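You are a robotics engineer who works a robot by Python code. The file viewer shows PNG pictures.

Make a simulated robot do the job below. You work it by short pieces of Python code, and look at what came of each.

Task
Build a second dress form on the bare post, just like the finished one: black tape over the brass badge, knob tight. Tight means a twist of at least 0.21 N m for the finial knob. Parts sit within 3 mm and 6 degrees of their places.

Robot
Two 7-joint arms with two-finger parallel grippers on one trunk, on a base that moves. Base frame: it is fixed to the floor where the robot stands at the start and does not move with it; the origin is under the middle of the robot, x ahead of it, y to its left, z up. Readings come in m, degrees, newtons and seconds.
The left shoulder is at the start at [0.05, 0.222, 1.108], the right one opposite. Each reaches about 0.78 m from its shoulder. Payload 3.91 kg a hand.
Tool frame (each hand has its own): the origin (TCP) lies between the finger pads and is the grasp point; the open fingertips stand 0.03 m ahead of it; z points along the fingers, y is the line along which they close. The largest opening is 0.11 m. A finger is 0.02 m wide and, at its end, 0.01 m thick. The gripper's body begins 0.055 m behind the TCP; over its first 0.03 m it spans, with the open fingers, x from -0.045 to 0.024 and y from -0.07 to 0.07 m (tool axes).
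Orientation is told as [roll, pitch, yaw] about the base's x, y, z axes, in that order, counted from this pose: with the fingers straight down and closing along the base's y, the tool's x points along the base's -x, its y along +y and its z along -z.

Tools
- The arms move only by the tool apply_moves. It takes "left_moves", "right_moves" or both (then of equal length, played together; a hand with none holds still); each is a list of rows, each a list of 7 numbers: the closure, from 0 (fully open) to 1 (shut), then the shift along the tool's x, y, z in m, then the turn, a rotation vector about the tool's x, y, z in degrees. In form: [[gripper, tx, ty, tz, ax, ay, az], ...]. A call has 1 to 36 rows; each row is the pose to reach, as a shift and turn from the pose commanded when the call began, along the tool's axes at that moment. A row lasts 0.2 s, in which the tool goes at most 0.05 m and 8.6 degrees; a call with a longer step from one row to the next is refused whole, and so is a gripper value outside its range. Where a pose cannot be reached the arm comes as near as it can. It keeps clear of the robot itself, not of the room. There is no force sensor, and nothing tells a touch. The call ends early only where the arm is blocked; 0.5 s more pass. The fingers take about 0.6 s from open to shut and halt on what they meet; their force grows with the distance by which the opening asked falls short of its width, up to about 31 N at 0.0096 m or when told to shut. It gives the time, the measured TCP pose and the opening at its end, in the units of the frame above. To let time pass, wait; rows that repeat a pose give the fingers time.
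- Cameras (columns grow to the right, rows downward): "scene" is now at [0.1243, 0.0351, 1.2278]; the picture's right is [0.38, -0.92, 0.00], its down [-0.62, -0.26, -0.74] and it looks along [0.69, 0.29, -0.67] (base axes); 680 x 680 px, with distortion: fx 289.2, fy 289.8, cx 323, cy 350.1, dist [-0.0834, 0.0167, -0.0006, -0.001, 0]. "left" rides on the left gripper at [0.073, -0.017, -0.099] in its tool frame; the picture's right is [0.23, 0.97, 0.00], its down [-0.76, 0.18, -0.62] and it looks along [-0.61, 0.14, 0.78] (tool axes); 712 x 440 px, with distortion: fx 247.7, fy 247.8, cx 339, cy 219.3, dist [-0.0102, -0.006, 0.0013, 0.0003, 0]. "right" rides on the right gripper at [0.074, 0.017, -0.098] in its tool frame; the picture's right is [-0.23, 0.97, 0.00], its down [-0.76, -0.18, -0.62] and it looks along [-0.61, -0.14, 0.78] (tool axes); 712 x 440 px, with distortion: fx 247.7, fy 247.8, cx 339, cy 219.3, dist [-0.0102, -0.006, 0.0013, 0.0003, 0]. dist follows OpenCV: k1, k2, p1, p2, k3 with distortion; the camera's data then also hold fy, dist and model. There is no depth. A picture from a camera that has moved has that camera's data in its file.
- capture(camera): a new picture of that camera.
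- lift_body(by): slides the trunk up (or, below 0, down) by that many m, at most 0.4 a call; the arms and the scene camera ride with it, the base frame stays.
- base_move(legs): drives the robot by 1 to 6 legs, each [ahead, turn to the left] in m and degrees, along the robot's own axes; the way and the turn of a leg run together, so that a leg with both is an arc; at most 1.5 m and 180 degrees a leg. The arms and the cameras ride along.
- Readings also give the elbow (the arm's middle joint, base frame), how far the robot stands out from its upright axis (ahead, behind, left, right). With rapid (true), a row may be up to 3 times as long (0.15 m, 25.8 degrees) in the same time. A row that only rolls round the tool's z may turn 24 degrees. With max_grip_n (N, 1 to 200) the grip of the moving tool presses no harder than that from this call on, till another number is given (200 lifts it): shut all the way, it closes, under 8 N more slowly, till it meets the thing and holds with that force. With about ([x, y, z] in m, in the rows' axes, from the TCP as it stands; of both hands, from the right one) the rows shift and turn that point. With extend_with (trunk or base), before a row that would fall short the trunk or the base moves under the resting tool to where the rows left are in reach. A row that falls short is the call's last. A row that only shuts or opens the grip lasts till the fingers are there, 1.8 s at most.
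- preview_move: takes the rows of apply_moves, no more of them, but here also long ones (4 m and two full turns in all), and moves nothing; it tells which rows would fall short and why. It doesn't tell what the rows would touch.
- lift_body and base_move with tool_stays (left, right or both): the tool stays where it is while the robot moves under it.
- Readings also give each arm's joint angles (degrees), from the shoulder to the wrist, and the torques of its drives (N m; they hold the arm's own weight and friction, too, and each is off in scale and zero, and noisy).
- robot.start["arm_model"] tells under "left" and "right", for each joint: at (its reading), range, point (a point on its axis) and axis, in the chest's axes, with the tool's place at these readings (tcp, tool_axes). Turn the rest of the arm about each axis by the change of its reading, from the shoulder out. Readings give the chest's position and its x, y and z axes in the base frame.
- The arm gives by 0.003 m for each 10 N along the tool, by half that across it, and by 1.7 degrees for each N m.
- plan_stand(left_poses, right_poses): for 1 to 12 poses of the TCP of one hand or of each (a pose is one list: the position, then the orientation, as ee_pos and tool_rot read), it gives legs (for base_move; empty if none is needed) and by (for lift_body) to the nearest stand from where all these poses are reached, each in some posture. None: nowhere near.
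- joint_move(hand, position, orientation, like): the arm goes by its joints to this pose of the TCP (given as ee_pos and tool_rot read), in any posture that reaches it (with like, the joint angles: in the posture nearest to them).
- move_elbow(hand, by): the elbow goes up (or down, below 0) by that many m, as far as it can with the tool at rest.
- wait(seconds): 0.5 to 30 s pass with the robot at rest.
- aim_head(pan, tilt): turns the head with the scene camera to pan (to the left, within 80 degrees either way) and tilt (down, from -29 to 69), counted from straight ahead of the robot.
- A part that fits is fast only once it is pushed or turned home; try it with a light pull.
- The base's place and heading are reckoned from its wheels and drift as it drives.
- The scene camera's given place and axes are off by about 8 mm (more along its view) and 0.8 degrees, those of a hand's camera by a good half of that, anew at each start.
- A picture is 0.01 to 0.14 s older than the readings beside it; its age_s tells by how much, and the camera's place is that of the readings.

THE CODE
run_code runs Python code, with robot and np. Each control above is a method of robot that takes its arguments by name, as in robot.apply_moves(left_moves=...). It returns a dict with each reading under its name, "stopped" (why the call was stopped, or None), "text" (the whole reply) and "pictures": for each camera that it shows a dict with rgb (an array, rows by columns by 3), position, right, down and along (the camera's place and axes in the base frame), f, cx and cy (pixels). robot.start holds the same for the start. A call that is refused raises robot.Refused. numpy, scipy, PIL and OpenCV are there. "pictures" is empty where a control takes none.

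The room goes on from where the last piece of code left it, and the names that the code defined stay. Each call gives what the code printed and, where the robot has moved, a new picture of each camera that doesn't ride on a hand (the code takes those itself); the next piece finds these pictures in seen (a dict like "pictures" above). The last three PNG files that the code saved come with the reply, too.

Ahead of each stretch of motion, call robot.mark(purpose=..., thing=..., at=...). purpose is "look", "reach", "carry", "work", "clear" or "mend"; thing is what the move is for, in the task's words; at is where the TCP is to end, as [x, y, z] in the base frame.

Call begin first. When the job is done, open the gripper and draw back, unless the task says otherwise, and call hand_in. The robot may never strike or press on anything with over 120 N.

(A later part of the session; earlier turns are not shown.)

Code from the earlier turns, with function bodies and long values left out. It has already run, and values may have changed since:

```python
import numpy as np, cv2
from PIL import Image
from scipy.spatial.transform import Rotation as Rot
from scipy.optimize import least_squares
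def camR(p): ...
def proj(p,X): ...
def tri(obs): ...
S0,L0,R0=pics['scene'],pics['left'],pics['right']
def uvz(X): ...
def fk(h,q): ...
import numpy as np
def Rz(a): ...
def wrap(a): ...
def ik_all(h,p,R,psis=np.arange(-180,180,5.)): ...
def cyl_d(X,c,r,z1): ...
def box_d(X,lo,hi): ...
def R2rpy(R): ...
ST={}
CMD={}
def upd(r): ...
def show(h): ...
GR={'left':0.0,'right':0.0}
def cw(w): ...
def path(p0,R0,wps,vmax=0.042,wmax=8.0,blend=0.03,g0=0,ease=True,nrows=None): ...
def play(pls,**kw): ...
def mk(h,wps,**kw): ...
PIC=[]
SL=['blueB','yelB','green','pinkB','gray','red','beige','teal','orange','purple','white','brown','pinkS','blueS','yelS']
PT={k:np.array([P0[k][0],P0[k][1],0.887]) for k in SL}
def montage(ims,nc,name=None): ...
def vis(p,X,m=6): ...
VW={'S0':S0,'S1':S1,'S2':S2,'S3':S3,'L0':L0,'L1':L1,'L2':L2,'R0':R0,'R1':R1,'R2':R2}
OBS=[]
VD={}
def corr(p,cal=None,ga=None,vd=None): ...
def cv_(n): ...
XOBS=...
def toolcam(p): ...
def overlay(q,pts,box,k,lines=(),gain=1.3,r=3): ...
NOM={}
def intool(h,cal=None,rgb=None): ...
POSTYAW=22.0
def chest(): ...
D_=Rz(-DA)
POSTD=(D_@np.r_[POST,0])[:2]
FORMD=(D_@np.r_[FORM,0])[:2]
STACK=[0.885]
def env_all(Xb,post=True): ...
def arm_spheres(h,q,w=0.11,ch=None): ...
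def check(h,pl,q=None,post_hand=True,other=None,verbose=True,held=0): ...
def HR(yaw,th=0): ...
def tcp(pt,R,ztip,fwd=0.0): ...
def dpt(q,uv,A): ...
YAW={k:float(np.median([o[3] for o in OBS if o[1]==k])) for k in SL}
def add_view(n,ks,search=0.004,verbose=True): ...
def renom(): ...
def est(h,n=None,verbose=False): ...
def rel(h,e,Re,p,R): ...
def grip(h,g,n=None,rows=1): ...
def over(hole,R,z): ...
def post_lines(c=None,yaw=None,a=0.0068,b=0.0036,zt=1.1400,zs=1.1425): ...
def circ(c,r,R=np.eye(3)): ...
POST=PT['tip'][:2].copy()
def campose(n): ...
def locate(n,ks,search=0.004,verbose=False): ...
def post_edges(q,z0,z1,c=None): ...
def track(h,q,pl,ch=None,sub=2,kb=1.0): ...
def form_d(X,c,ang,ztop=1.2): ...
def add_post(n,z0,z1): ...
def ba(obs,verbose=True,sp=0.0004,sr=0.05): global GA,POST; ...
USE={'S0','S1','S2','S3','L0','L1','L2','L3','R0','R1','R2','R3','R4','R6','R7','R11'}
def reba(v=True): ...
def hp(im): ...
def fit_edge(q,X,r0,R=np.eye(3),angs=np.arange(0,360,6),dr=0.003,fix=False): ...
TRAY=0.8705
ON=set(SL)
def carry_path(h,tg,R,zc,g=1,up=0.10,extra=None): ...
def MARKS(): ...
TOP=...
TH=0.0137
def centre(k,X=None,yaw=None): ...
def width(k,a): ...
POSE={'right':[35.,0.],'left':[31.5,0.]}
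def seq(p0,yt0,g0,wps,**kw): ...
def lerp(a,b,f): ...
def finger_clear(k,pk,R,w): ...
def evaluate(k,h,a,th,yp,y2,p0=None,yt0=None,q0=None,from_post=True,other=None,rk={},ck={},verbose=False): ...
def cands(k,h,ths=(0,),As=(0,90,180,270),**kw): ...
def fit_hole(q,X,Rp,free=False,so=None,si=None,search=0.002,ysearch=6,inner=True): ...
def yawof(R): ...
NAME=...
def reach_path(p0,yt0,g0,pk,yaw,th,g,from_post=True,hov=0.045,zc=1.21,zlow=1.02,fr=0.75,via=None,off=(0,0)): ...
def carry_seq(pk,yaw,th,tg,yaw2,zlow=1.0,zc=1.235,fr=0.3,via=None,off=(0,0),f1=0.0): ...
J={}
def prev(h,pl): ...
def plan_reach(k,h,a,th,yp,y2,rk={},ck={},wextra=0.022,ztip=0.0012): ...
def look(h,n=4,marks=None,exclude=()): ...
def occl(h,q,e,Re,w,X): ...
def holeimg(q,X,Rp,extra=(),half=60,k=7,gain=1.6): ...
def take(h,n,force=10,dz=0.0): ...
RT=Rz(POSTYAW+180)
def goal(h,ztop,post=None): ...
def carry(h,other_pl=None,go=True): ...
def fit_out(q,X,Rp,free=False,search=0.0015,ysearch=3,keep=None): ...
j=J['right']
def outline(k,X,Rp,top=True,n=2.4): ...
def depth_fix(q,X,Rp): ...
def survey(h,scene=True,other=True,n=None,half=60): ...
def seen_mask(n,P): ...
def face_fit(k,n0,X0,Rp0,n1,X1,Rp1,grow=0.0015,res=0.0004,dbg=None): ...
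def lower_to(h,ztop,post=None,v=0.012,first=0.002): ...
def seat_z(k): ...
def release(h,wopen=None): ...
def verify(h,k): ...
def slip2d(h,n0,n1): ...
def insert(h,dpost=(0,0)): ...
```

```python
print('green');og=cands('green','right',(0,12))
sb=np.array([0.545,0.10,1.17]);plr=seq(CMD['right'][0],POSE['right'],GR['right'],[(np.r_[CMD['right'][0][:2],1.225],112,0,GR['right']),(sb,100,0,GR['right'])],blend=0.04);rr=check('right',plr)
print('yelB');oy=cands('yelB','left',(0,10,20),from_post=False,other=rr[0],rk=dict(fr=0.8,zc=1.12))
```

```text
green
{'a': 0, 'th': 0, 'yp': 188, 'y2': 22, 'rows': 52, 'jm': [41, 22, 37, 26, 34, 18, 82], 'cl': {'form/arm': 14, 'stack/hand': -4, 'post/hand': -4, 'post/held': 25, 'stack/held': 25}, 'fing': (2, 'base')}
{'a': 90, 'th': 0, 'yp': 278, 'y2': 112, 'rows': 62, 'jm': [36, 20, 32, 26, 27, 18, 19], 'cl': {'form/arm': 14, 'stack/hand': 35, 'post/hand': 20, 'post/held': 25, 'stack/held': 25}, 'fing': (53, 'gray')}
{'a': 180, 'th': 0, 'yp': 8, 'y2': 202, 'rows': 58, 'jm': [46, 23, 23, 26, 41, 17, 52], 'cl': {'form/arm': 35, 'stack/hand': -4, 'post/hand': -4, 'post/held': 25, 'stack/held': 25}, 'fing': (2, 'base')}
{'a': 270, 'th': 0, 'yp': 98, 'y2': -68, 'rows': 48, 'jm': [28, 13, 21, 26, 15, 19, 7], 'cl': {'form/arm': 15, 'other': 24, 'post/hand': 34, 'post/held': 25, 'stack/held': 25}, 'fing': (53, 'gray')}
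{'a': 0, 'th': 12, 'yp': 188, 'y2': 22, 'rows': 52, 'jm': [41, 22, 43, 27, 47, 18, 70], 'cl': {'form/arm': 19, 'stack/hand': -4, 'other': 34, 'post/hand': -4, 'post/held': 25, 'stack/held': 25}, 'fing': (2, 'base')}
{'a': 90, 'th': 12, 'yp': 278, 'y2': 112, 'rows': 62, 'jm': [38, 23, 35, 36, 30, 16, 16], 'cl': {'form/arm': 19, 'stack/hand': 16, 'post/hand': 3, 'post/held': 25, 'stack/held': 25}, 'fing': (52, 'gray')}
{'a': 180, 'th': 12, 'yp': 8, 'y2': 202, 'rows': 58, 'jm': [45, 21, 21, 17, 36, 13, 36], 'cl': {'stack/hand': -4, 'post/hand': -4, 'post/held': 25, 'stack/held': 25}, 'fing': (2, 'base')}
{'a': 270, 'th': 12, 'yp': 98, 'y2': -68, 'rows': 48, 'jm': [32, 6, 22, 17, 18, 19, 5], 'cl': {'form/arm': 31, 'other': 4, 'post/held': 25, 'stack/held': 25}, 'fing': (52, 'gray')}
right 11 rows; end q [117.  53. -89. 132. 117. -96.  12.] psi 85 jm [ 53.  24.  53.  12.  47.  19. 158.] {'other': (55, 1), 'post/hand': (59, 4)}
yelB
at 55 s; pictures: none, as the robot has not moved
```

```python
R=HR(59.5);pk=tcp(centre('yelB'),R,TRAY+0.0012);pl=reach_path(CMD['left'][0],POSE['left'],0,pk,59.5,0,0.2,False,fr=0.8,zc=1.12)
o=track('left',ST['left_joint angles'],pl)
for x,row in zip(o,pl): print(row[0],None if x is None else (np.round(x[0]),round(x[1])))
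c,C=chest();Q,E,W,PS=ik_all('left',C.T@(pk-c),C.T@R,np.arange(0,151,10.))
for q_,p_,E_ in zip(Q,PS,E): print(p_,np.round(q_),D_@(C@E_+c))
```

```text
[0.3676 0.4874 1.2333] (array([-12., 133.,  33., 115., 134., -84.,  42.]), 58)
[0.3985 0.4919 1.2116] (array([-20., 137.,  35., 112., 133., -80.,  45.]), 55)
[0.4323 0.4969 1.1879] (array([-29., 140.,  38., 107., 130., -77.,  49.]), 53)
[0.466  0.5019 1.1641] (array([-38., 143.,  42., 102., 128., -75.,  53.]), 53)
[0.4996 0.5068 1.1402] (array([-46., 146.,  46.,  95., 125., -74.,  57.]), 54)
[0.5276 0.5109 1.1116] (array([-57., 147.,  53.,  89., 119., -75.,  62.]), 59)
[0.5476 0.5139 1.0764] None
40.0 [ 101.   16. -144.   70.  125.  -49.   63.] [0.5085 0.3583 1.2719]
50.0 [  97.   20. -135.   70.  115.  -54.   67.] [0.5018 0.3765 1.2541]
60.0 [  92.   23. -125.   70.  105.  -59.   70.] [0.4945 0.391  1.2333]
70.0 [  87.   26. -114.   70.   97.  -65.   71.] [0.4869 0.4016 1.2104]
80.0 [  81.   28. -103.   70.   88.  -71.   71.] [0.4792 0.4078 1.186 ]
90.0 [ 75.  29. -92.  70.  80. -77.  70.] [0.4717 0.4095 1.1608]
100.0 [ 68.  28. -81.  70.  72. -82.  69.] [0.4645 0.4066 1.1356]
110.0 [ 62.  27. -69.  70.  64. -88.  67.] [0.4579 0.3992 1.1111]
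120.0 [ 56.  24. -59.  70.  56. -93.  64.] [0.4522 0.3876 1.0882]
130.0 [ 52.  21. -49.  70.  48. -97.  60.] [0.4474 0.372  1.0675]
140.0 [  47.   17.  -39.   70.   39. -101.   56.] [0.4437 0.353  1.0496]
150.0 [  44.   12.  -30.   70.   30. -105.   51.] [0.4412 0.3311 1.0351]
40.0 [ 101.   16. -144.   70.  -55.   49. -117.] [0.5085 0.3583 1.2719]
50.0 [  97.   20. -135.   70.  -65.   54. -113.] [0.5018 0.3765 1.2541]
60.0 [  92.   23. -125.   70.  -75.   59. -110.] [0.4945 0.391  1.2333]
70.0 [  87.   26. -114.   70.  -83.   65. -109.] [0.4869 0.4016 1.2104]
80.0 [  81.   28. -103.   70.  -92.   71. -109.] [0.4792 0.4078 1.186 ]
90.0 [  75.   29.  -92.   70. -100.   77. -110.] [0.4717 0.4095 1.1608]
100.0 [  68.   28.  -81.   70. -108.   82. -111.] [0.4645 0.4066 1.1356]
110.0 [  62.   27.  -69.   70. -116.   88. -113.] [0.4579 0.3992 1.1111]
120.0 [  56.   24.  -59.   70. -124.   93. -116.] [0.4522 0.3876 1.0882]
130.0 [  52.   21.  -49.   70. -132.   97. -120.] [0.4474 0.372  1.0675]
140.0 [  47.   17.  -39.   70. -141.  101. -124.] [0.4437 0.353  1.0496]
150.0 [  44.   12.  -30.   70. -150.  105. -129.] [0.4412 0.3311 1.0351]
at 55 s; pictures: none, as the robot has not moved
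```

```python
def jcheck(h,q0,q1,other=None,n=30):
    oh='left' if h=='right' else 'right';OS,_=arm_spheres(oh,ST[oh+'_joint angles'] if other is None else other);c,C=chest();mn={};P=[];T=[]
    for f in np.linspace(0,1,n):
        q=lerp(np.array(q0),np.array(q1),f);A,nh=arm_spheres(h,q);p,R,_,_=fk(h,q);P.append(C@p+c);T.append(np.degrees(np.arccos(-R[2,2])))
        for k,d in env_all(A[:,:3]).items(): mn[k]=min(mn.get(k,9),(d-A[:,3]).min())
        mn['other']=min(mn.get('other',9),(np.linalg.norm(A[:,None,:3]-OS[None,:,:3],axis=2)-A[:,3:4]-OS[:,3]).min())
    P=np.array(P);u=(P[-1]-P[0])/np.linalg.norm(P[-1]-P[0]);dev=np.linalg.norm(np.cross(P-P[0],u),axis=1).max()
    return {k:round(v*1e3) for k,v in mn.items() if v<0.12},round(dev,3),round(max(T)),round(P[:,2].min(),3)
for pd in [(0.47,0.30,1.15),(0.50,0.30,1.10),(0.52,0.30,1.05),(0.52,0.31,1.0),(0.56,0.30,1.05),(0.62,0.29,1.03)]:
    p=D_.T@np.array(pd)
    for psi in(70,90):
        Q,E,W,PS=ik_all('left',C.T@(p-c),C.T@HR(59.5),np.array([float(psi)]));Q=[q for q in Q if q[1]<90 and q[5]<0]
        if Q: print(pd,psi,np.round(Q[0]),jcheck('left',ST['left_joint angles'],Q[0],rr[0]))
```

```text
(0.47, 0.3, 1.15) 70 [ 158.   61. -139.  135.  120.  -81.   86.] ({'shirt': 57, 'post': 72}, np.float64(0.095), 32, np.float64(1.148))
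(0.47, 0.3, 1.15) 90 [119.  69. -95. 135. 113. -98.  95.] ({'shirt': 57, 'post': 102}, np.float64(0.101), 20, np.float64(1.149))
(0.5, 0.3, 1.1) 70 [ 141.   60. -134.  132.  109.  -77.   89.] ({'shirt': 43, 'post': 61}, np.float64(0.103), 30, np.float64(1.1))
(0.5, 0.3, 1.1) 90 [103.  67. -91. 132. 101. -94.  94.] ({'shirt': 47, 'post': 87}, np.float64(0.112), 17, np.float64(1.1))
(0.52, 0.3, 1.05) 70 [ 127.   58. -130.  129.  100.  -72.   91.] ({'shirt': 26, 'post': 60, 'stack': 85}, np.float64(0.111), 27, np.float64(1.05))
(0.52, 0.3, 1.05) 90 [ 91.  65. -90. 129.  91. -91.  92.] ({'shirt': 29, 'post': 77, 'stack': 87}, np.float64(0.122), 15, np.float64(1.05))
(0.52, 0.31, 1.0) 70 [ 117.   60. -131.  128.   90.  -68.   91.] ({'shirt': 20, 'post': 74, 'stack': 55}, np.float64(0.118), 24, np.float64(1.0))
(0.52, 0.31, 1.0) 90 [ 80.  66. -89. 128.  82. -87.  90.] ({'shirt': 24, 'post': 86, 'stack': 62}, np.float64(0.128), 11, np.float64(1.0))
(0.56, 0.3, 1.05) 70 [ 121.   54. -125.  120.  101.  -73.   87.] ({'shirt': 3, 'post': 60, 'stack': 84}, np.float64(0.117), 29, np.float64(1.05))
(0.56, 0.3, 1.05) 90 [ 91.  59. -90. 120.  91. -91.  89.] ({'shirt': 3, 'post': 68, 'stack': 86}, np.float64(0.13), 18, np.float64(1.05))
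(0.62, 0.29, 1.03) 70 [ 110.   45. -119.  106.  100.  -73.   84.] ({'shirt': -22, 'post': 43, 'stack': 80}, np.float64(0.13), 32, np.float64(1.029))
(0.62, 0.29, 1.03) 90 [ 88.  49. -90. 106.  88. -89.  85.] ({'shirt': -26, 'post': 43, 'stack': 87}, np.float64(0.147), 22, np.float64(1.03))
at 55 s; pictures: none, as the robot has not moved
```

```python
sb=np.array([0.585,0.165,1.19]);plr=seq(CMD['right'][0],POSE['right'],GR['right'],[(np.r_[CMD['right'][0][:2],1.23],111.8,0,GR['right']),(sb,100,0,cw(0.081))],blend=0.04);rr=check('right',plr)
p=D_.T@np.array((0.475,0.28,1.13));Q,E,W,PS=ik_all('left',C.T@(p-c),C.T@HR(59.5),np.array([85.]));ql=[q for q in Q if q[1]<90 and q[5]<0][0];print(np.round(ql),jcheck('left',ST['left_joint angles'],ql,rr[0]))
print('yelB');oy=cands('yelB','left',(0,10),from_post=False,other=rr[0],p0=p,yt0=[59.5,0],q0=ql,rk=dict(fr=0.8,zc=1.10))
robot.mark(purpose="clear",thing="large blue slice and the post",at=sb.tolist())
play({'right':plr});POSE['right']=[100,0]
```

```text
right 10 rows; end q [117.  41. -92. 114. 115. -96.   6.] psi 82 jm [ 53.  23.  53.  30.  47.  18. 165.] {'other': (54, 1), 'post/hand': (53, 4)}
[ 120.   65. -102.  136.  110.  -92.   98.] ({'shirt': 57, 'post': 82}, np.float64(0.102), 23, np.float64(1.13))
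yelB
{'a': 0, 'th': 0, 'yp': -31, 'y2': 22, 'rows': 38, 'jm': [43, 51, 42, 9, 40, 15, 77], 'cl': {'shirt/hand': 31, 'shirt/arm': -4}, 'fing': (35, 'beige')}
{'a': 90, 'th': 0, 'yp': 59, 'y2': 112, 'rows': 34, 'jm': [34, 45, 23, 10, 35, 18, 23], 'cl': {'shirt/hand': 23, 'shirt/arm': -2}, 'fing': (41, 'rim')}
{'a': 270, 'th': 0, 'yp': -121, 'y2': -68, 'rows': 49, 'jm': [44, 51, 44, 9, 41, 14, 63], 'cl': {'shirt/hand': 3, 'shirt/arm': -4}, 'fing': (41, 'rim')}
{'a': 0, 'th': 10, 'yp': -31, 'y2': 22, 'rows': 38, 'jm': [44, 54, 42, 9, 49, 23, 77], 'cl': {'shirt/hand': 15, 'shirt/arm': -16}, 'fing': (34, 'beige')}
{'a': 90, 'th': 10, 'yp': 59, 'y2': 112, 'rows': 34, 'jm': [30, 36, 20, 10, 34, 16, 21], 'cl': {'shirt/hand': 28, 'shirt/arm': 12, 'post/hand': 31}, 'fing': (40, 'rim')}
{'a': 270, 'th': 10, 'yp': -121, 'y2': -68, 'rows': 49, 'jm': [48, 47, 46, 9, 40, 15, 51], 'cl': {'shirt/hand': -13, 'shirt/arm': -17}, 'fing': (40, 'rim')}
right t 57.5 p [0.5842 0.1656 1.1881] rpy [-0.1, -0.3, 100.1] w 0.0811 err mm [-0.8  0.6 -1.9] deg [ 0.31 -0.05  0.1 ] 
   q [115.3, 41.4, -90.1, 114.6, 114.0, -96.7, 6.0] tq [10.34, -0.28, 4.8, -2.87, 0.04, -0.09, -0.19] elb [0.6447, -0.1158, 1.336] chest [0.2102, 0.0923, 1.2337] stop None
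at 57 s; pictures: scene
```

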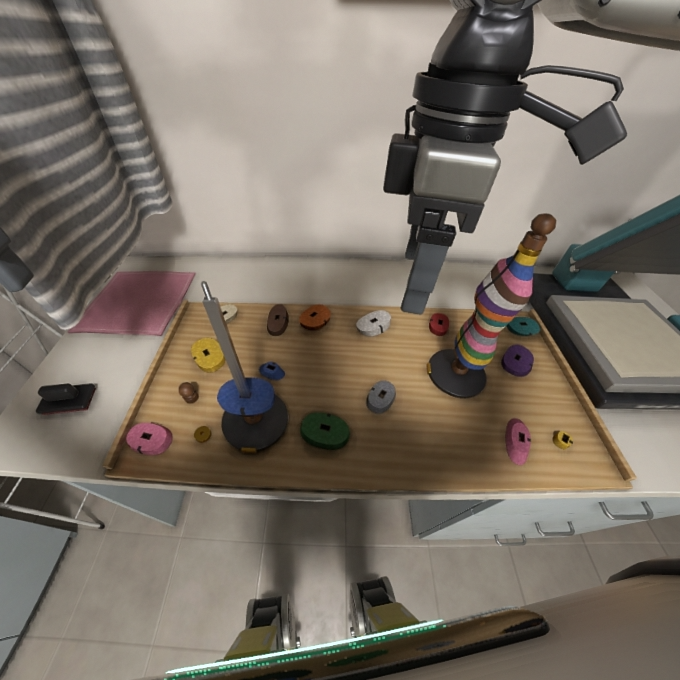

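```python
ims=[]
for n in ['L2','R2','R6','S3']:
    q=cv_(n);Ls=[np.array([[u,v,z] for z in np.linspace(1.06,1.5,12)])@D_ for u,v in[(0.6,0.385),(0.62,0.40)]]+[np.array([[u,v,1.06] for u in np.linspace(0.6,1.0,12)])@D_ for v in(0.385,0.42)]+[np.array([[0.6,v,1.06] for v in np.linspace(0.385,0.45,5)])@D_]
    Ls=[np.array([x for x in L if vis(q,x,-200)]) for L in Ls];Ls=[L for L in Ls if len(L)>1]
    bx={'L2':(280,150,480,350),'R2':(500,50,700,250),'R6':(470,150,670,350),'S3':(0,150,200,350)}[n];ims.append(overlay(q,[],bx,4,Ls))
montage(ims,2,'a.png')
print(uvz(tri([(cv_('L2'),(360,210)),(cv_('R2'),(587,78)),(cv_('R6'),(525,180)),(cv_('S3'),(65,328))])[0]))
```

```text
[[0.6201 0.4107 1.0521]]
at 57 s; pictures: a.png
```

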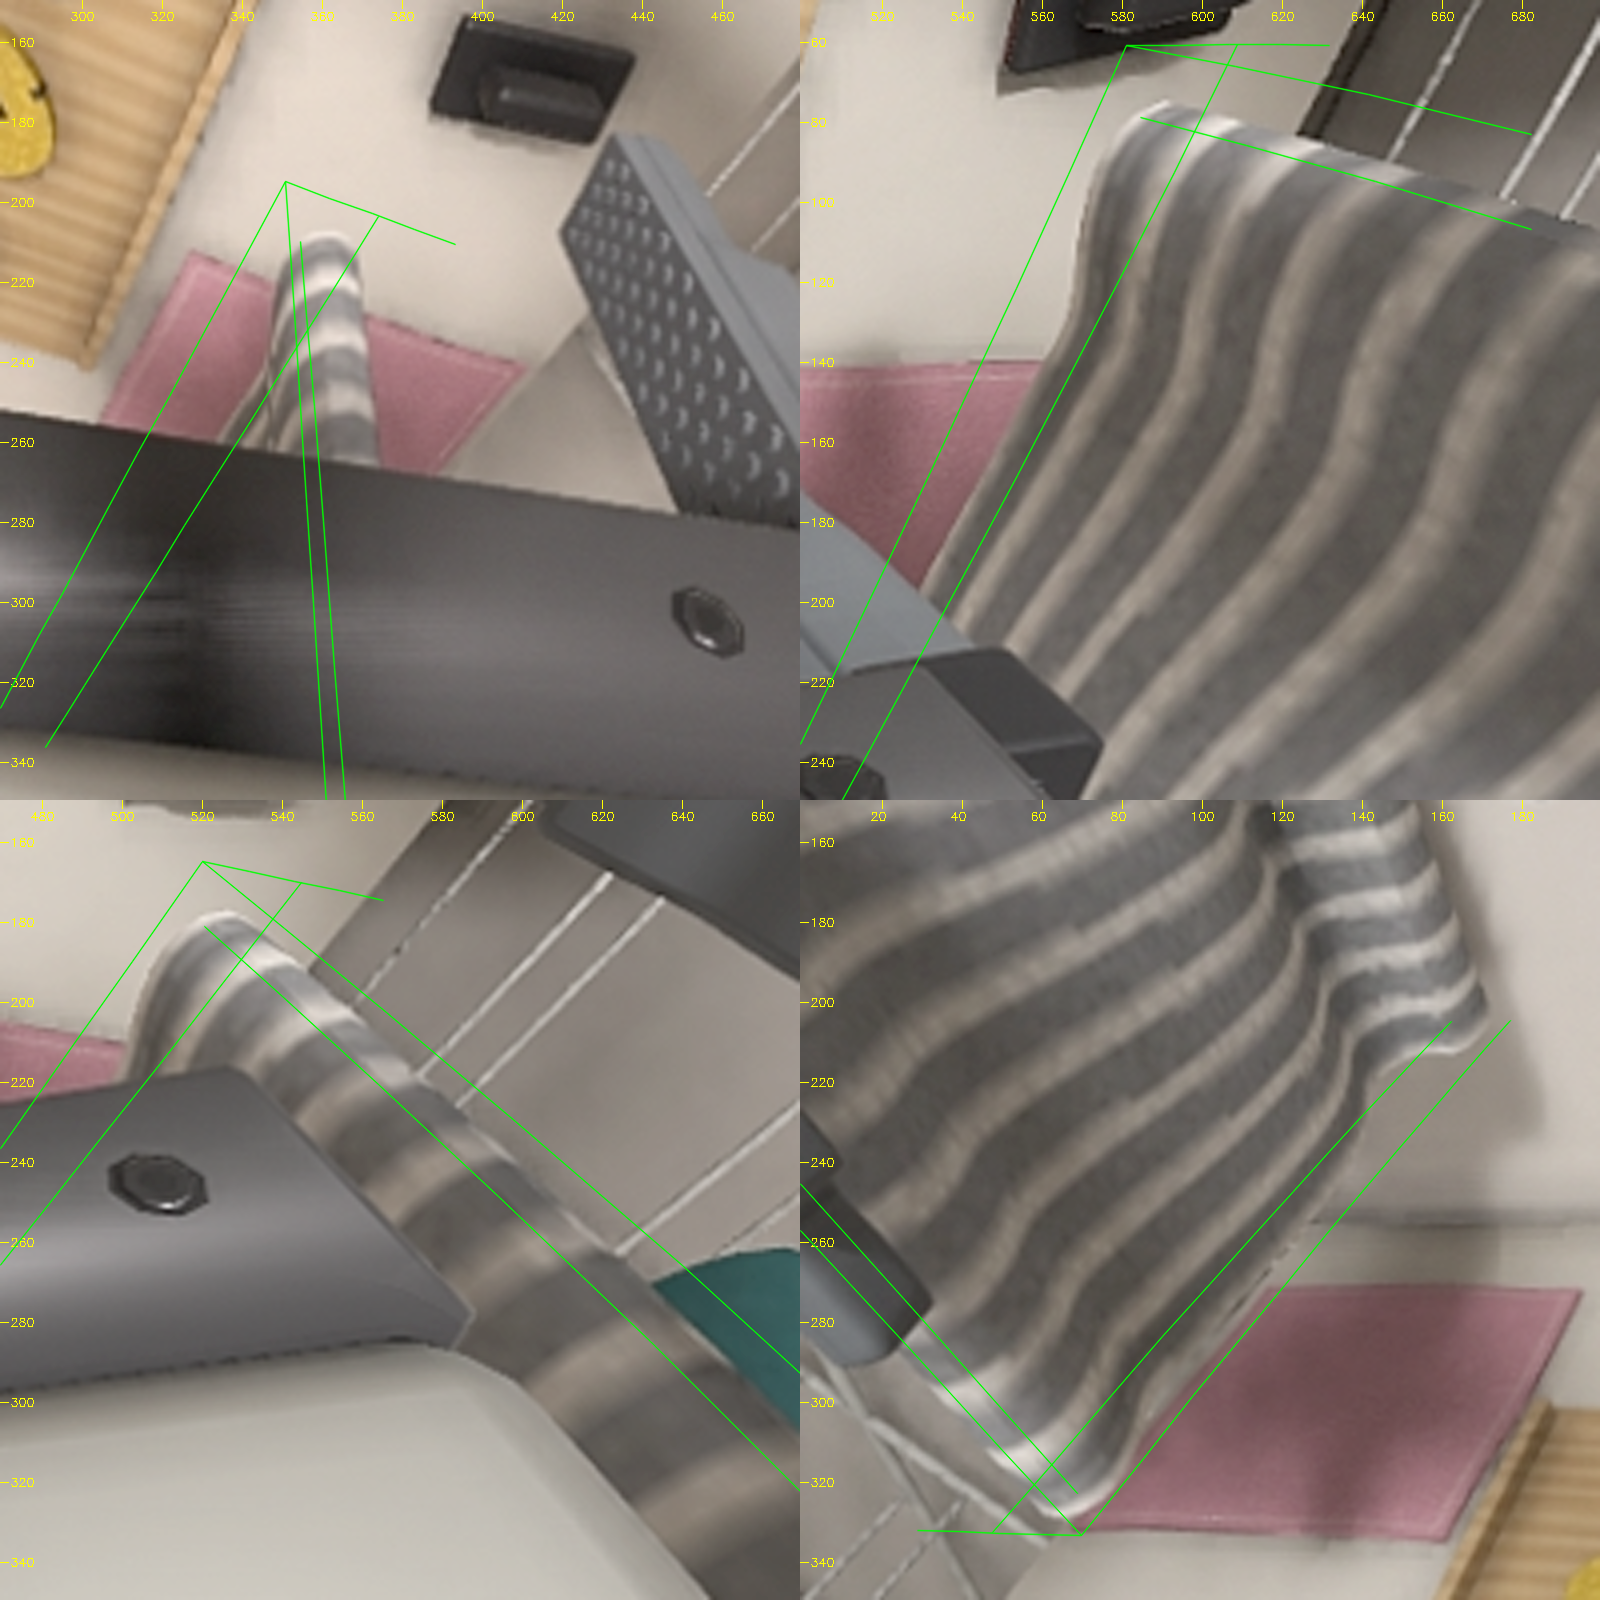

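```python
def env_all(Xb,post=True):
    X=Xb@D_.T
    d={'form':form_d(X,FORMD,164),'shirt':box_d(X,[0.612,0.397,1.045],[1.0,0.8,2]),'press':np.minimum(box_d(X,[0.62,-0.9,0.8],[1.06,-0.505,0.93]),box_d(X,[0.72,-0.9,0.98],[1.06,-0.525,1.3]))}
    if post: d['post']=np.minimum(cyl_d(X,POSTD,0.008,1.166),cyl_d(X,POSTD,0.057,0.885))
    if STACK[0]>0.93: d['stack']=form_d(X,POSTD,91,STACK[0])
    return d
for psi,th0 in [(85,10),(70,10),(70,18)]:
    p=D_.T@np.array((0.49,0.285,1.13));Q,E,W,PS=ik_all('left',C.T@(p-c),C.T@HR(59.5,th0),np.array([float(psi)]));Q=[q for q in Q if q[1]<90 and q[5]<0]
    if not Q: print('none');continue
    ql=Q[0];print(psi,th0,np.round(ql),jcheck('left',ST['left_joint angles'],ql))
    oy=cands('yelB','left',(th0,),(90,),from_post=False,p0=p,yt0=[59.5,th0],q0=ql,rk=dict(fr=0.8,zc=1.10))
```

```text
85 10 [118.  63. -98. 139. 101. -94. 103.] ({'shirt': 71, 'post': 78}, np.float64(0.106), 18, np.float64(1.13))
{'a': 90, 'th': 10, 'yp': 59, 'y2': 112, 'rows': 33, 'jm': [31, 36, 20, 7, 34, 15, 21], 'cl': {'shirt/arm': 29, 'post/hand': 27}, 'fing': (40, 'rim')}
70 10 [ 144.   58. -127.  139.  106.  -80.   99.] ({'shirt': 71, 'post': 57}, np.float64(0.098), 27, np.float64(1.13))
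{'a': 90, 'th': 10, 'yp': 59, 'y2': 112, 'rows': 33, 'jm': [29, 36, 20, 7, 33, 20, 21], 'cl': {'shirt/arm': 30, 'post/hand': 27}, 'fing': (40, 'rim')}
70 18 [ 142.   58. -123.  144.   98.  -82.  107.] ({'shirt': 71, 'post': 59}, np.float64(0.1), 23, np.float64(1.129))
{'a': 90, 'th': 18, 'yp': 59, 'y2': 112, 'rows': 33, 'jm': [27, 29, 18, 3, 32, 16, 20], 'cl': {'post/hand': 11, 'stack/hand': 21, 'other': 25}, 'fing': (40, 'rim')}
at 57 s; pictures: none, as the robot has not moved
```

```python
p=D_.T@np.array((0.495,0.285,1.13));Rl=HR(59.5,10);Q,E,W,PS=ik_all('left',C.T@(p-c),C.T@Rl,np.array([82.]));ql=[q for q in Q if q[1]<90 and q[5]<0][0];print(np.round(ql),jcheck('left',ST['left_joint angles'],ql))
robot.mark(purpose="reach",thing=NAME['yelB'],at=tcp(centre('yelB'),Rl,TRAY+0.0012).tolist())
r=upd(robot.joint_move(hand='left',position=p.tolist(),orientation=R2rpy(Rl).tolist(),like=ql.tolist()));CMD['left']=(p,Rl);POSE['left']=[59.5,10];show('left');show('right')
pl=plan_reach('yelB','left',90,10,59.5,112,dict(from_post=False,fr=0.8,zc=1.09));res=check('left',pl)
if res and min(v[0] for v in res[1].values())>0.02 and prev('left',pl):
    play({'left':pl});n=look('left',exclude=['yelB']);Image.fromarray(VW[n]['rgb']).resize((1424,880),Image.LANCZOS).save('a.png')
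```

```text
[ 123.   62. -104.  138.  102.  -91.  102.] ({'shirt': 71, 'post': 74}, np.float64(0.106), 20, np.float64(1.13))
left t 62.4 p [0.3604 0.4428 1.1291] rpy [0.0, -10.2, 59.3] w 0.1102 err mm [ 0.4 -0.7 -0.9] deg [ 0.17 -0.1  -0.2 ] 
   q [125.1, 62.1, -106.9, 138.2, 101.4, -89.9, 101.3] tq [6.02, -2.81, 5.32, -1.59, 0.03, 0.03, -0.02] elb [0.1156, 0.5931, 1.3189] chest [0.2112, 0.0929, 1.2351] stop None
right t 62.4 p [0.5845 0.1661 1.1877] rpy [-0.1, -0.2, 100.1] w 0.0811 err mm [-0.5  1.1 -2.3] deg [ 0.21 -0.06  0.1 ] 
   q [114.7, 41.3, -89.7, 114.6, 113.7, -96.9, 6.2] tq [10.57, 0.46, 5.18, -2.66, 0.08, -0.1, -0.19] elb [0.6459, -0.1153, 1.3366] chest [0.2112, 0.0929, 1.2351] stop None
left 10 rows; end q [  94.   30. -116.   84.   86.  -66.   84.] psi 69 jm [45. 53. 31.  8. 63. 26. 71.] {'shirt/hand': (42, 3), 'shirt/arm': (29, 8), 'post/hand': (23, 4)}
preview: every row is in reach
left t 64.8 p [0.5694 0.5168 0.9453] rpy [0.1, -9.9, 59.4] w 0.0833 err mm [-0.3  2.9 -2.6] deg [-0.04  0.14 -0.08] 
   q [93.4, 30.0, -114.9, 83.1, 85.3, -65.9, 83.6] tq [13.07, -0.18, 6.07, 0.03, -0.16, 0.17, 0.03] elb [0.2969, 0.5579, 1.2442] chest [0.2109, 0.0929, 1.235] stop None
L114 1 marks, rms px 0.06 shift mm [-0.7 -1.7 -1.4]
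at 65 s; pictures: scene, a.png
```

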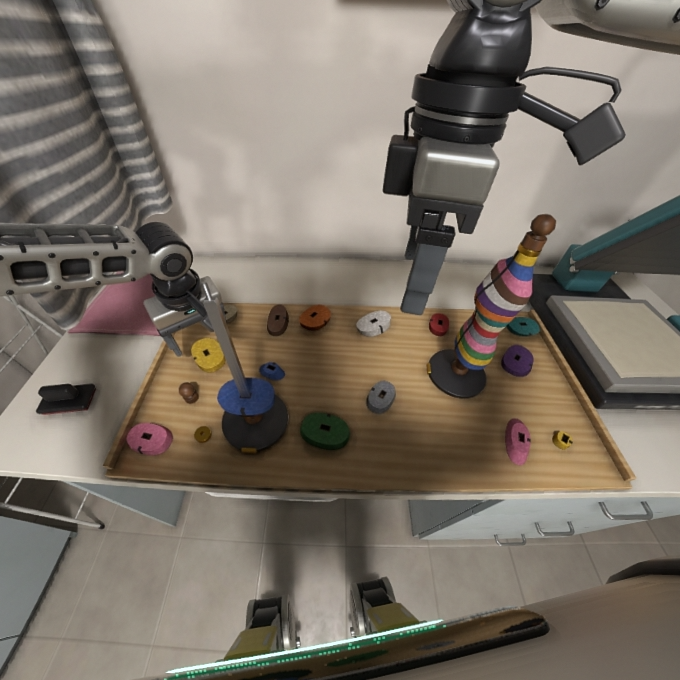

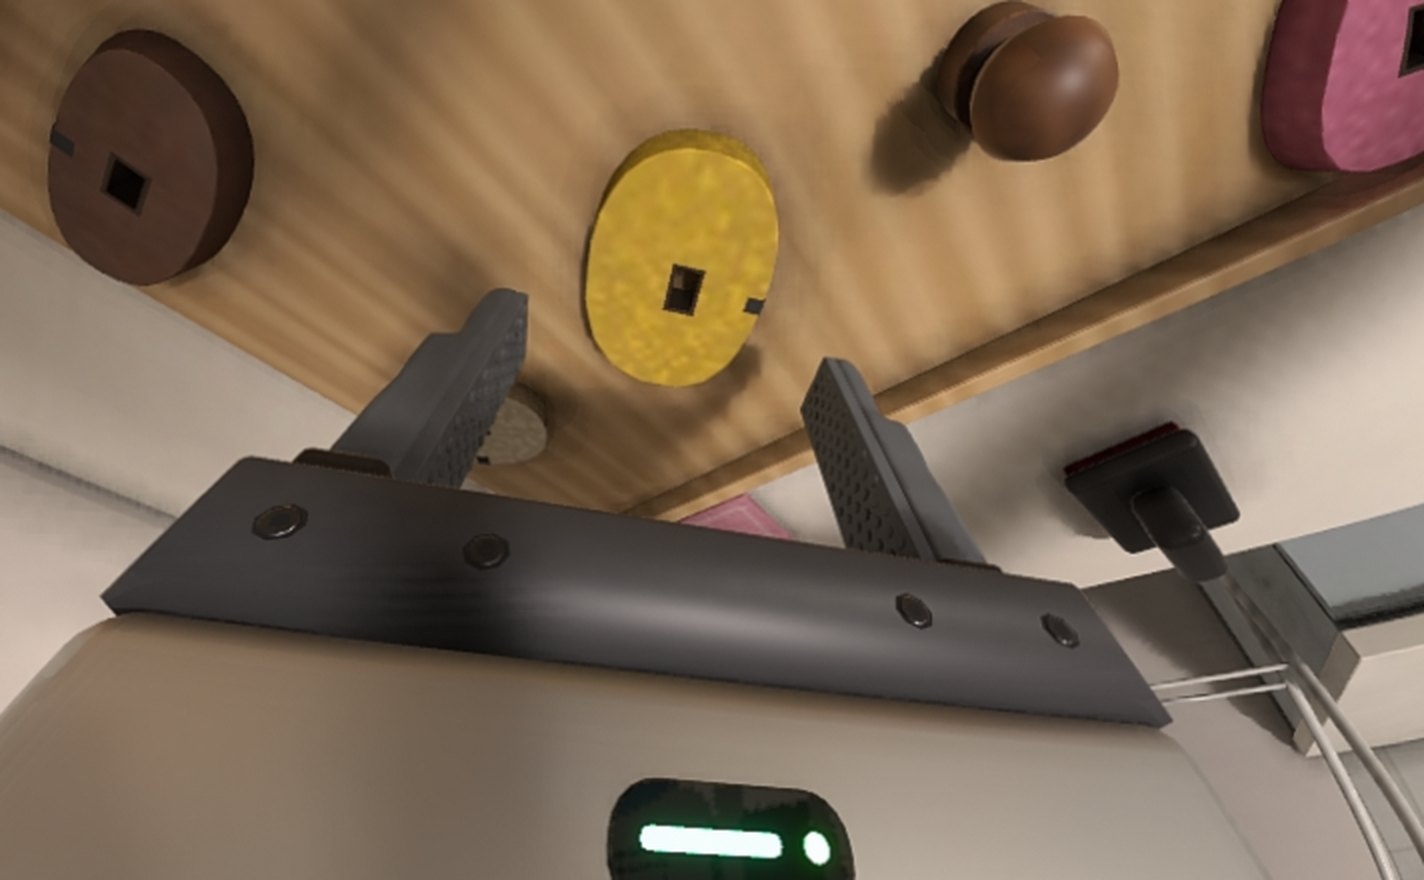

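```python
add_view(n,['yelB']);add_view('R101',['blueB'])
USE|={n,'R101','R103','R112','R12','R14','L107'};reba()
print(VD[n],est('left',n,True));q=cv_(n)
for k in ['yelB','brown']: print(k,PT[k],fit_hole(q,PT[k],Rz(YAW[k]),free=True))
print(NOM['left'][0],NOM['right'][0])
```

```text
L114 yelB [ 0.7 -0.4  0. ] 149.1 [0.0096 0.0165] 146 0.13
R101 blueB [ 0.1 -0.   0. ] 163.3 [0.0096 0.0165] 33 0.13
scene rot [-0.17  0.34 -0.25] t mm [-6.4 -1.3  6.2]
left rot [ 0.22 -0.3   0.11] t mm [2.6 4.  5.7]
right rot [-0.28 -0.05 -0.01] t mm [ 2.4  5.7 -0.9]
{'L0': 0.09, 'L1': 0.09, 'L107': 0.04, 'L114': 0.04, 'L2': 0.09, 'L3': 0.03, 'R0': 0.06, 'R1': 0.07, 'R101': 0.02, 'R103': 0.03, 'R11': 0.1, 'R112': 0.03, 'R12': 0.06, 'R14': 0.08, 'R2': 0.07, 'R3': 0.08, 'R4': 0.05, 'R6': 0.06, 'R7': 0.12, 'S0': 0.07, 'S1': 0.08, 'S2': 0.04, 'S3': 0.08} tip [0.488  0.3529 1.1628] top 0.8840078838917667 fing [-0.1  0.3  0.2  0.8 -1.1 -1.  -1.   0.9  1.6 -0.3  1.5  0.1 -0.4  0.2 -0.3  0.3]
est [[0.5694 0.5168 0.9453]
 [0.5703 0.5183 0.9466]
 [0.5694 0.5159 0.9457]]
[-0.0005  0.0008 -0.0004 -0.0012 -0.0013 -0.0005] (array([0.5696, 0.5164, 0.9458]), array([[-0.5006, -0.8611,  0.0889],
       [-0.8482,  0.5084,  0.1488],
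       [-0.1733, -0.001 , -0.9849]]))
yelB [0.5697 0.5188 0.8842] (array([0.5698, 0.5189, 0.8842]), array([[-0.8603, -0.5099,  0.    ],
       [ 0.5099, -0.8603,  0.    ],
       [ 0.    ,  0.    ,  1.    ]]), np.float64(0.17), array([10.4677, 17.3471,  7.5747, 13.7749]))
brown [0.7191 0.4356 0.8841] (array([0.7191, 0.4356, 0.8841]), array([[ 0.3669,  0.9303,  0.    ],
       [-0.9303,  0.3669,  0.    ],
       [ 0.    ,  0.    ,  1.    ]]), np.float64(0.08), array([10.6988, 17.5513,  7.7805, 14.4312]))
[ 0.0746 -0.0176 -0.0994] [ 0.0736  0.0165 -0.0982]
at 65 s; pictures: none, as the robot has not moved
```

```python
def sources(h):
    rows=[];seen_=set()
    for p in PIC:
        if p['cam']!=h: continue
        key=tuple(np.round(p['position'],3))
        if key in seen_: continue
        seen_.add(key);st=p['st'];t,R=toolcam(p);tf,Rf,_,_=fk(h,np.array(st[h+'_joint angles']));C=np.array(st['chest axes']).T;tf=C@tf+np.array(st['chest position']);Rf=C@Rf
        rows.append(np.r_[R.T@(p['position']-t),Rf.T@(p['position']-tf),(t-tf),Rot.from_matrix(R.T@camR(p)).as_rotvec(degrees=True),Rot.from_matrix(Rf.T@camR(p)).as_rotvec(degrees=True),Rot.from_matrix(R@Rf.T).as_rotvec(degrees=True)])
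    return np.array(rows)
for h in['right','left']:
    A=sources(h);print(h,len(A),'\nmean',A.mean(0)[:9]*1e3,'\nstd',A.std(0)[:9]*1e3,A.std(0)[9:])
print(np.array([VD[k][3:] for k in USE if k[0]=='R']).std(0)*1e3,np.degrees(np.array([VD[k][:3] for k in USE if k[0]=='R']).std(0)))
```

```text
right 21 
mean [ 73.566   16.4427 -98.2636  73.6401  16.5692 -98.0346   0.0402   0.0049  -0.2019] 
std [0.993  0.6028 0.8422 1.0928 0.6798 0.818  0.7415 0.9873 0.6922] [0.0542 0.0869 0.0649 0.0626 0.0917 0.0814 0.0683 0.0552 0.0786]
left 3 
mean [ 74.2146 -18.0551 -99.5396  74.5636 -17.6228 -99.3336  -0.055   -0.0407  -0.3396] 
std [0.3955 0.9276 0.7821 0.6235 0.6358 0.6565 0.5949 1.0959 0.6889] [0.1154 0.0993 0.0947 0.1481 0.0449 0.0614 0.0354 0.0838 0.0503]
[0.3348 0.4002 0.4501] [0.0239 0.0321 0.0324]
at 65 s; pictures: none, as the robot has not moved
```

```python
renom();NOM['right']=(np.array([0.0736,0.0166,-0.0982]),NOM['right'][1]);NOM['left']=(np.array([0.0739,-0.0173,-0.0990]),NOM['left'][1])
L0['st']=R0['st']={k:v for k,v in robot.start.items() if k not in('pictures','arm_model')}
def fuse(p):
    h=p['cam']
    if h=='scene': return p
    if 'raw' not in p: p['raw']=(p['position'].copy(),camR(p))
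    st=p['st'];t,R=toolcam(p);tf,Rf,_,_=fk(h,np.array(st[h+'_joint angles']));C=np.array(st['chest axes']).T;tf=C@tf+np.array(st['chest position']);Rf=C@Rf
    Rm=Rot.from_matrix([R,Rf,p['raw'][1]@NOM[h][1].T]).mean().as_matrix();tm=(t+tf+p['raw'][0]-Rm@NOM[h][0])/3
    p['position']=tm+Rm@NOM[h][0];p['right'],p['down'],p['along']=(Rm@NOM[h][1]).T;return p
for p_ in VW.values(): fuse(p_)
def snap(c,tag=''):
    p=robot.capture(camera=c)['pictures'][c];p['cam']=c;p['tag']=tag;p['st']=dict(ST);PIC.append(p);return fuse(p)
def reba(v=True): ba([o for o in OBS+XOBS if o[0] in USE],v,0.0004,0.04)
reba();print(np.array([VD[k][3:] for k in USE if k[0]=='R']).std(0)*1e3,VD[n]*1e3);TOPZ=np.mean([PT[k][2] for k in SL]);TRAY=TOPZ-0.0133;TIP=PT['tip'][2]+0.0025;print(TRAY,TIP)
def take(h,n,force=10,dz=0.0):
    j=J[h];k=j['k'];q=cv_(n);X,Rp,er,_=fit_hole(q,PT[k],Rz(YAW[k]),search=0.003);yaw=yawof(Rp);dy=wrap(yaw-YAW[k])
    print('part',((X-PT[k])*1e3).round(1),'dyaw',round(dy,1),'fit',er)
    if er>0.45 or abs(dy)>5: Image.fromarray(holeimg(q,X,Rp)).save('a.png');print('BAD FIT');return False
    j['yp']+=dy;R=HR(j['yp'],j['th']);pk=tcp(centre(k,X,yaw),R,TRAY+j['ztip']+dz);e,Re=campose(n);pc,Rc=rel(h,e,Re,pk,R);j['pk']=pk
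    pl=mk(h,[(pc,Rc,j['g'])],vmax=0.02);check(h,pl);play({h:pl});POSE[h]=[j['yp'],j['th']]
    n1=look(h,6);e1,Re1=campose(n1);X1,Rp1,er,_=fit_hole(cv_(n1),X,Rp,search=0.002,ysearch=3);low=min((e1+Re1@[s*0.0096,0,0.03])[2] for s in(-1,1))
    print('before grip: centre in tool',(Re1.T@(centre(k,X1,yawof(Rp1))-e1)*1e3).round(1),'tip over tray',round((low-TRAY)*1e3,1),'fit',er)
    j.update(n0=n,X0=X,Rp0=Rp,n1=n1,X1=X1,Rp1=Rp1)
    grip(h,1,force);ON.discard(k);return inhand(h)
def inhand(h):
    j=J[h];k=j['k'];n2=look(h,6);e,Re=campose(n2);q=cv_(n2);e1,Re1=campose(j['n1'])
    h1=Re1.T@(j['X1']-e1);R1_=Re1.T@j['Rp1'];c1=Re1.T@(centre(k,j['X1'],yawof(j['Rp1']))-e1)
    X2,Rp2,er,_=fit_hole(q,e+Re@(h1-[0,c1[1],0]),Re@R1_,search=0.003)
    X3,Rp3,z,cc=face_fit(k,j['n1'],j['X1'],j['Rp1'],n2,X2,Rp2,-0.002 if TOP[k][2]>20 else 0.0)
    print('hole fit',er,'face fit',z.round(2),cc);Xd=depth_fix(q,X3,Rp3);print('scale says dz mm',round((Xd-X3)[2]*1e3,1))
    if cc<0.5 or abs(z[3:5]).max()>8: print('FACE FIT DOUBTFUL');X3,Rp3=X2,Rp2
    dd=np.clip((Xd-X3)[2],-0.0015,0.0015)*0.4;X3=X3+(q['position']-X3)/(q['position']-X3)[2]*dd
    j['hole']=Re.T@(X3-e);j['Rp']=Re.T@Rp3;j['held']=True;j['n2']=n2
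    print('in hand: hole',j['hole'],'moved',((j['hole']-h1)*1e3).round(1),'turned',Rot.from_matrix(R1_.T@j['Rp']).as_rotvec(degrees=True).round(1),'width',ST[h+'_gripper_width'],'expected',width(k,j['a']))
    Image.fromarray(holeimg(q,X3,Rp3,[outline(k,X3,Rp3)],half=80,k=5)).save('c.png');return True
take('left',n)
```

```text
scene rot [-0.17  0.34 -0.24] t mm [-6.7 -1.3  6. ]
left rot [ 0.22 -0.3   0.11] t mm [2.4 3.8 5.2]
right rot [-0.27 -0.03  0.  ] t mm [ 2.4  5.7 -0.7]
{'L0': 0.09, 'L1': 0.08, 'L107': 0.04, 'L114': 0.03, 'L2': 0.1, 'L3': 0.04, 'R0': 0.06, 'R1': 0.07, 'R101': 0.02, 'R103': 0.05, 'R11': 0.1, 'R112': 0.03, 'R12': 0.09, 'R14': 0.07, 'R2': 0.08, 'R3': 0.09, 'R4': 0.07, 'R6': 0.06, 'R7': 0.1, 'S0': 0.08, 'S1': 0.08, 'S2': 0.03, 'S3': 0.08} tip [0.4878 0.3529 1.1629] top 0.8839830227988842 fing [-0.2 -0.3  0.   0.4 -0.8 -1.5 -0.8  0.5  1.3 -0.3  1.3  0.1 -0.6  0.2 -0.5  0.3]
[0.3885 0.3335 0.3028] [-0.5769  0.5484 -0.3525 -0.6361 -1.6019 -0.1089]
0.8706830227988842 1.1653937979806026
part [0.1 0.1 0. ] dyaw -0.1 fit 0.19
left 4 rows; end q [  88.   28. -115.   80.   82.  -63.   85.] psi 70 jm [77. 51. 32. 61. 79. 49. 87.] {'shirt/hand': (50, 0), 'shirt/arm': (30, 0), 'post/hand': (53, 3), 'stack/hand': (43, 3)}
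left t 66.0 p [0.5701 0.5141 0.9052] rpy [0.1, -9.9, 59.4] w 0.0833 err mm [-0.1  1.6  0.2] deg [-0.08  0.16  0.01] 
   q [90.0, 27.7, -117.5, 80.2, 83.9, -61.5, 84.5] tq [12.76, -0.19, 5.81, -0.2, -0.15, 0.2, 0.06] elb [0.3082, 0.5553, 1.2227] chest [0.2089, 0.0918, 1.231] stop None
L115 1 marks, rms px 0.04 shift mm [-0.  -1.1 -0.6]
before grip: centre in tool [-1.7  0.9 20.9] tip over tray 2.6 fit 0.17
left t 68.0 p [0.5702 0.5139 0.9051] rpy [0.1, -9.9, 59.4] w 0.0591 err mm [-0.   1.4  0.1] deg [-0.08  0.16  0.01] 
   q [90.0, 27.7, -117.5, 80.2, 83.8, -61.5, 84.5] tq [12.92, -0.2, 5.7, -0.23, -0.05, 0.09, 0.03] elb [0.3082, 0.5553, 1.2227] chest [0.2089, 0.0918, 1.231] stop None
L116 no marks
hole fit 0.17 face fit [-0.04  0.1   0.12 -0.09  0.04  0.01] 0.92
scale 0.9893 0.984 fits 0.17 0.09
scale says dz mm -1.4
in hand: hole [-0.0024  0.0034  0.0215] moved [-0.7  0.   0.6] turned [-0.1  0.  -0. ] width 0.0591 expected 0.061
at 68 s; pictures: scene, c.png
```

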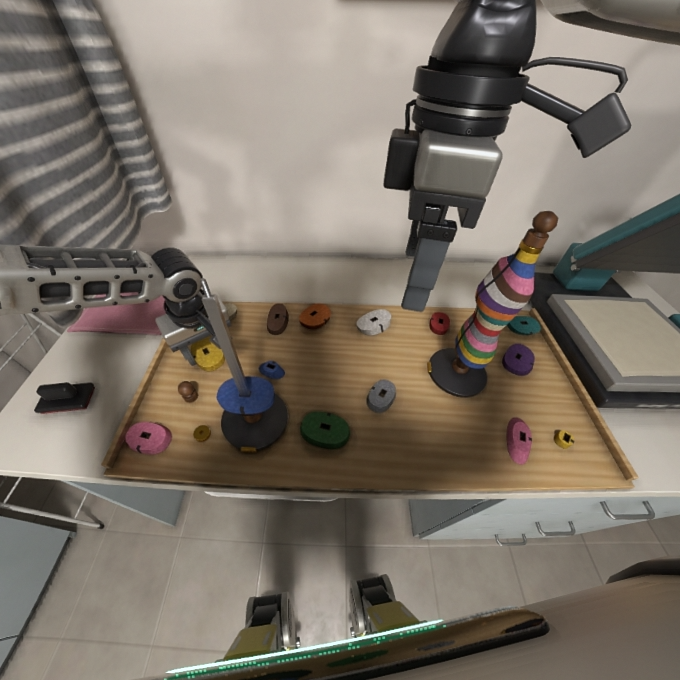

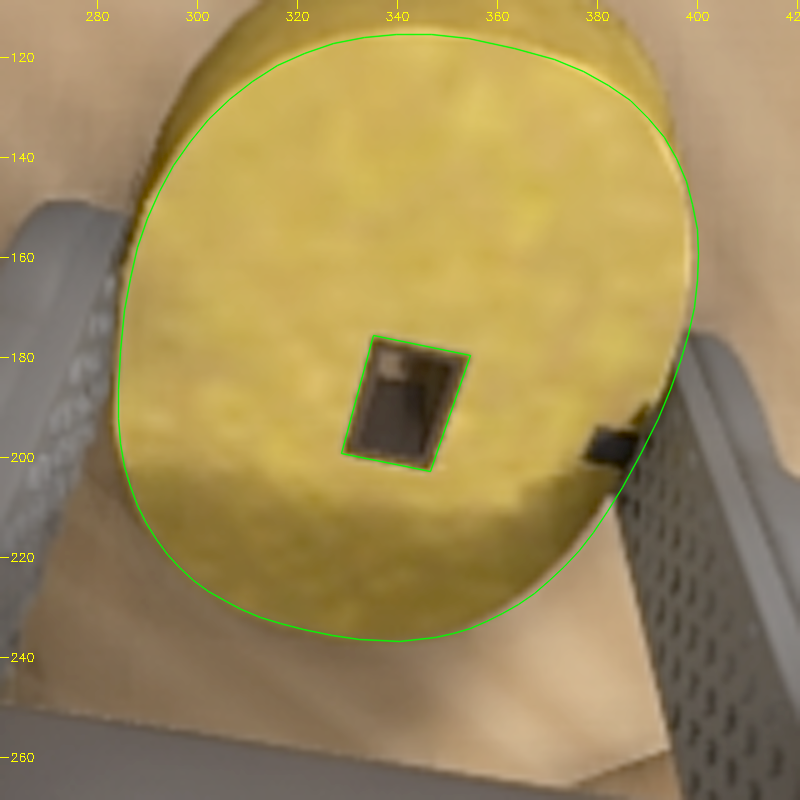

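```python
def inhand(h,n2=None):
    j=J[h];k=j['k'];n2=n2 or look(h,6);e,Re=campose(n2);q=cv_(n2);e1,Re1=campose(j['n1'])
    h1=Re1.T@(j['X1']-e1);R1_=Re1.T@j['Rp1'];c1=Re1.T@(centre(k,j['X1'],yawof(j['Rp1']))-e1)
    X2,Rp2,er,_=fit_hole(q,e+Re@(h1-[0,c1[1],0]),Re@R1_,search=0.003)
    X3,Rp3,z,cc=face_fit(k,j['n1'],j['X1'],j['Rp1'],n2,X2,Rp2,-0.002 if TOP[k][2]>20 else 0.0);print('hole fit',er,'face fit',z.round(2),cc)
    if cc<0.5 or abs(z[3:5]).max()>8: print('FACE FIT DOUBTFUL');X3,Rp3=X2,Rp2
    j['hole']=Re.T@(X3-e);j['Rp']=Re.T@Rp3;j['held']=True;j['n2']=n2;j['cc']=cc;j['turned']=Rot.from_matrix(R1_.T@j['Rp']).as_rotvec(degrees=True)
    print('in hand: hole',j['hole'],'moved',((j['hole']-h1)*1e3).round(1),'turned',j['turned'].round(1),'width',ST[h+'_gripper_width'],'expected',width(k,j['a']))
    Image.fromarray(holeimg(q,X3,Rp3,[outline(k,X3,Rp3)],half=80,k=5)).save('c.png');return cc>=0.5 and abs(j['turned'][:2]).max()<2
def locate(n,ks,search=0.004,verbose=False):
    n0=len(OBS);VD.pop(n,None);add_view(n,ks,search,verbose);ob=OBS[n0:]
    if not ob: VD[n]=np.zeros(6);print(n,'no marks');return
    P=np.array([PT[o[1]] for o in ob]);uv=np.array([o[2] for o in ob]);d=np.radians(1)
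    f=lambda x:np.r_[((proj(corr(VW[n],None,None,x),P)-uv)/0.12).ravel(),x/np.r_[[.04*d]*3,.0007,.0007,.0004]]
    s=least_squares(f,np.zeros(6),loss='soft_l1',f_scale=1.5,x_scale=1e-3);VD[n]=s.x
    print(n,len(ob),'marks, rms px',round(float(np.sqrt(np.mean(s.fun[:-6]**2))*.12),2),'shift mm',(s.x[3:]*1e3).round(1))
def survey(h,n=None,half=60):
    j=J[h];n=n or look(h);q=cv_(n);e,Re=campose(n);X=e+Re@j['hole'];Rp=Re@j['Rp'];sh,cc=slip2d(h,j['n2'],n);print('slip px',sh,cc)
    mid=X-Rp[:,2]*TH*0.5;print('hole',X,'post-hole mm',((POST-mid[:2])*1e3).round(2),'yaw err',round(wrap(yawof(Rp)-POSTYAW-180),1),'tilt',np.degrees(Rp[:2,2]).round(1))
    j['last']=dict(n=n,e=e,Re=Re,X=X,Rp=Rp,slip=abs(sh).max(),cc=cc);ol=[outline(j['k'],X,Rp)];st=[circ(np.r_[POST,TIP],0.002),circ(np.r_[POST,TIP-0.0012],0.003)]
    ims=[holeimg(q,X,Rp,st,half=half,k=600//(2*half),gain=1.5)];ns=look('scene');ims.append(holeimg(cv_(ns),X,Rp,st+ol,half=half,k=600//(2*half),gain=1.3));j['last']['ns']=ns
    montage([cv2.resize(i,(700,700)) for i in ims],2,'a.png');return n
inhand('left',J['left']['n2'])
if carry('left'): n=survey('left');print(post_edges(cv_(n),0.99,1.05))
```

```text
hole fit 0.17 face fit [-0.04  0.1   0.12 -0.09  0.04  0.01] 0.92
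in hand: hole [-0.002   0.0034  0.0209] moved [-0.4 -0.  -0.1] turned [-0.1  0.  -0. ] width 0.0591 expected 0.061
left 16 rows; end q [ 139.   18. -116.  100.  130.  -86.  148.] psi 49 jm [31. 41. 30. 44. 34. 17. 22.] {'shirt/hand': (48, 2), 'shirt/arm': (31, 0), 'post/hand': (44, 10), 'stack/hand': (52, 0), 'other': (40, 15)}
preview: every row is in reach
left t 71.8 p [0.4922 0.3481 1.2101] rpy [0.1, -9.7, 112.1] w 0.059 err mm [-0.8 -1.   0.8] deg [-0.15 -0.02 -0.06] 
   q [128.3, 21.4, -103.0, 100.9, 121.2, -95.0, 154.8] tq [10.02, 0.59, 5.63, -2.91, 0.05, -0.12, -0.01] elb [0.2825, 0.5019, 1.4056] chest [0.2098, 0.0917, 1.2321] stop None
L117 1 marks, rms px 0.01 shift mm [ 0.2 -0.2 -0. ]
slip px [0 0] 0.28
hole [0.4869 0.3518 1.1899] post-hole mm [0.88 1.18] yaw err 0.0 tilt [-0.   0.2]
S118 13 marks, rms px 0.11 shift mm [ 0.3  0.4 -0.2]
(np.float64(-0.0014000000000000002), array([0.8465, 0.5324]), np.float64(0.0088), np.float64(0.009487105526301502))
at 72 s; pictures: scene, c.png, a.png
```

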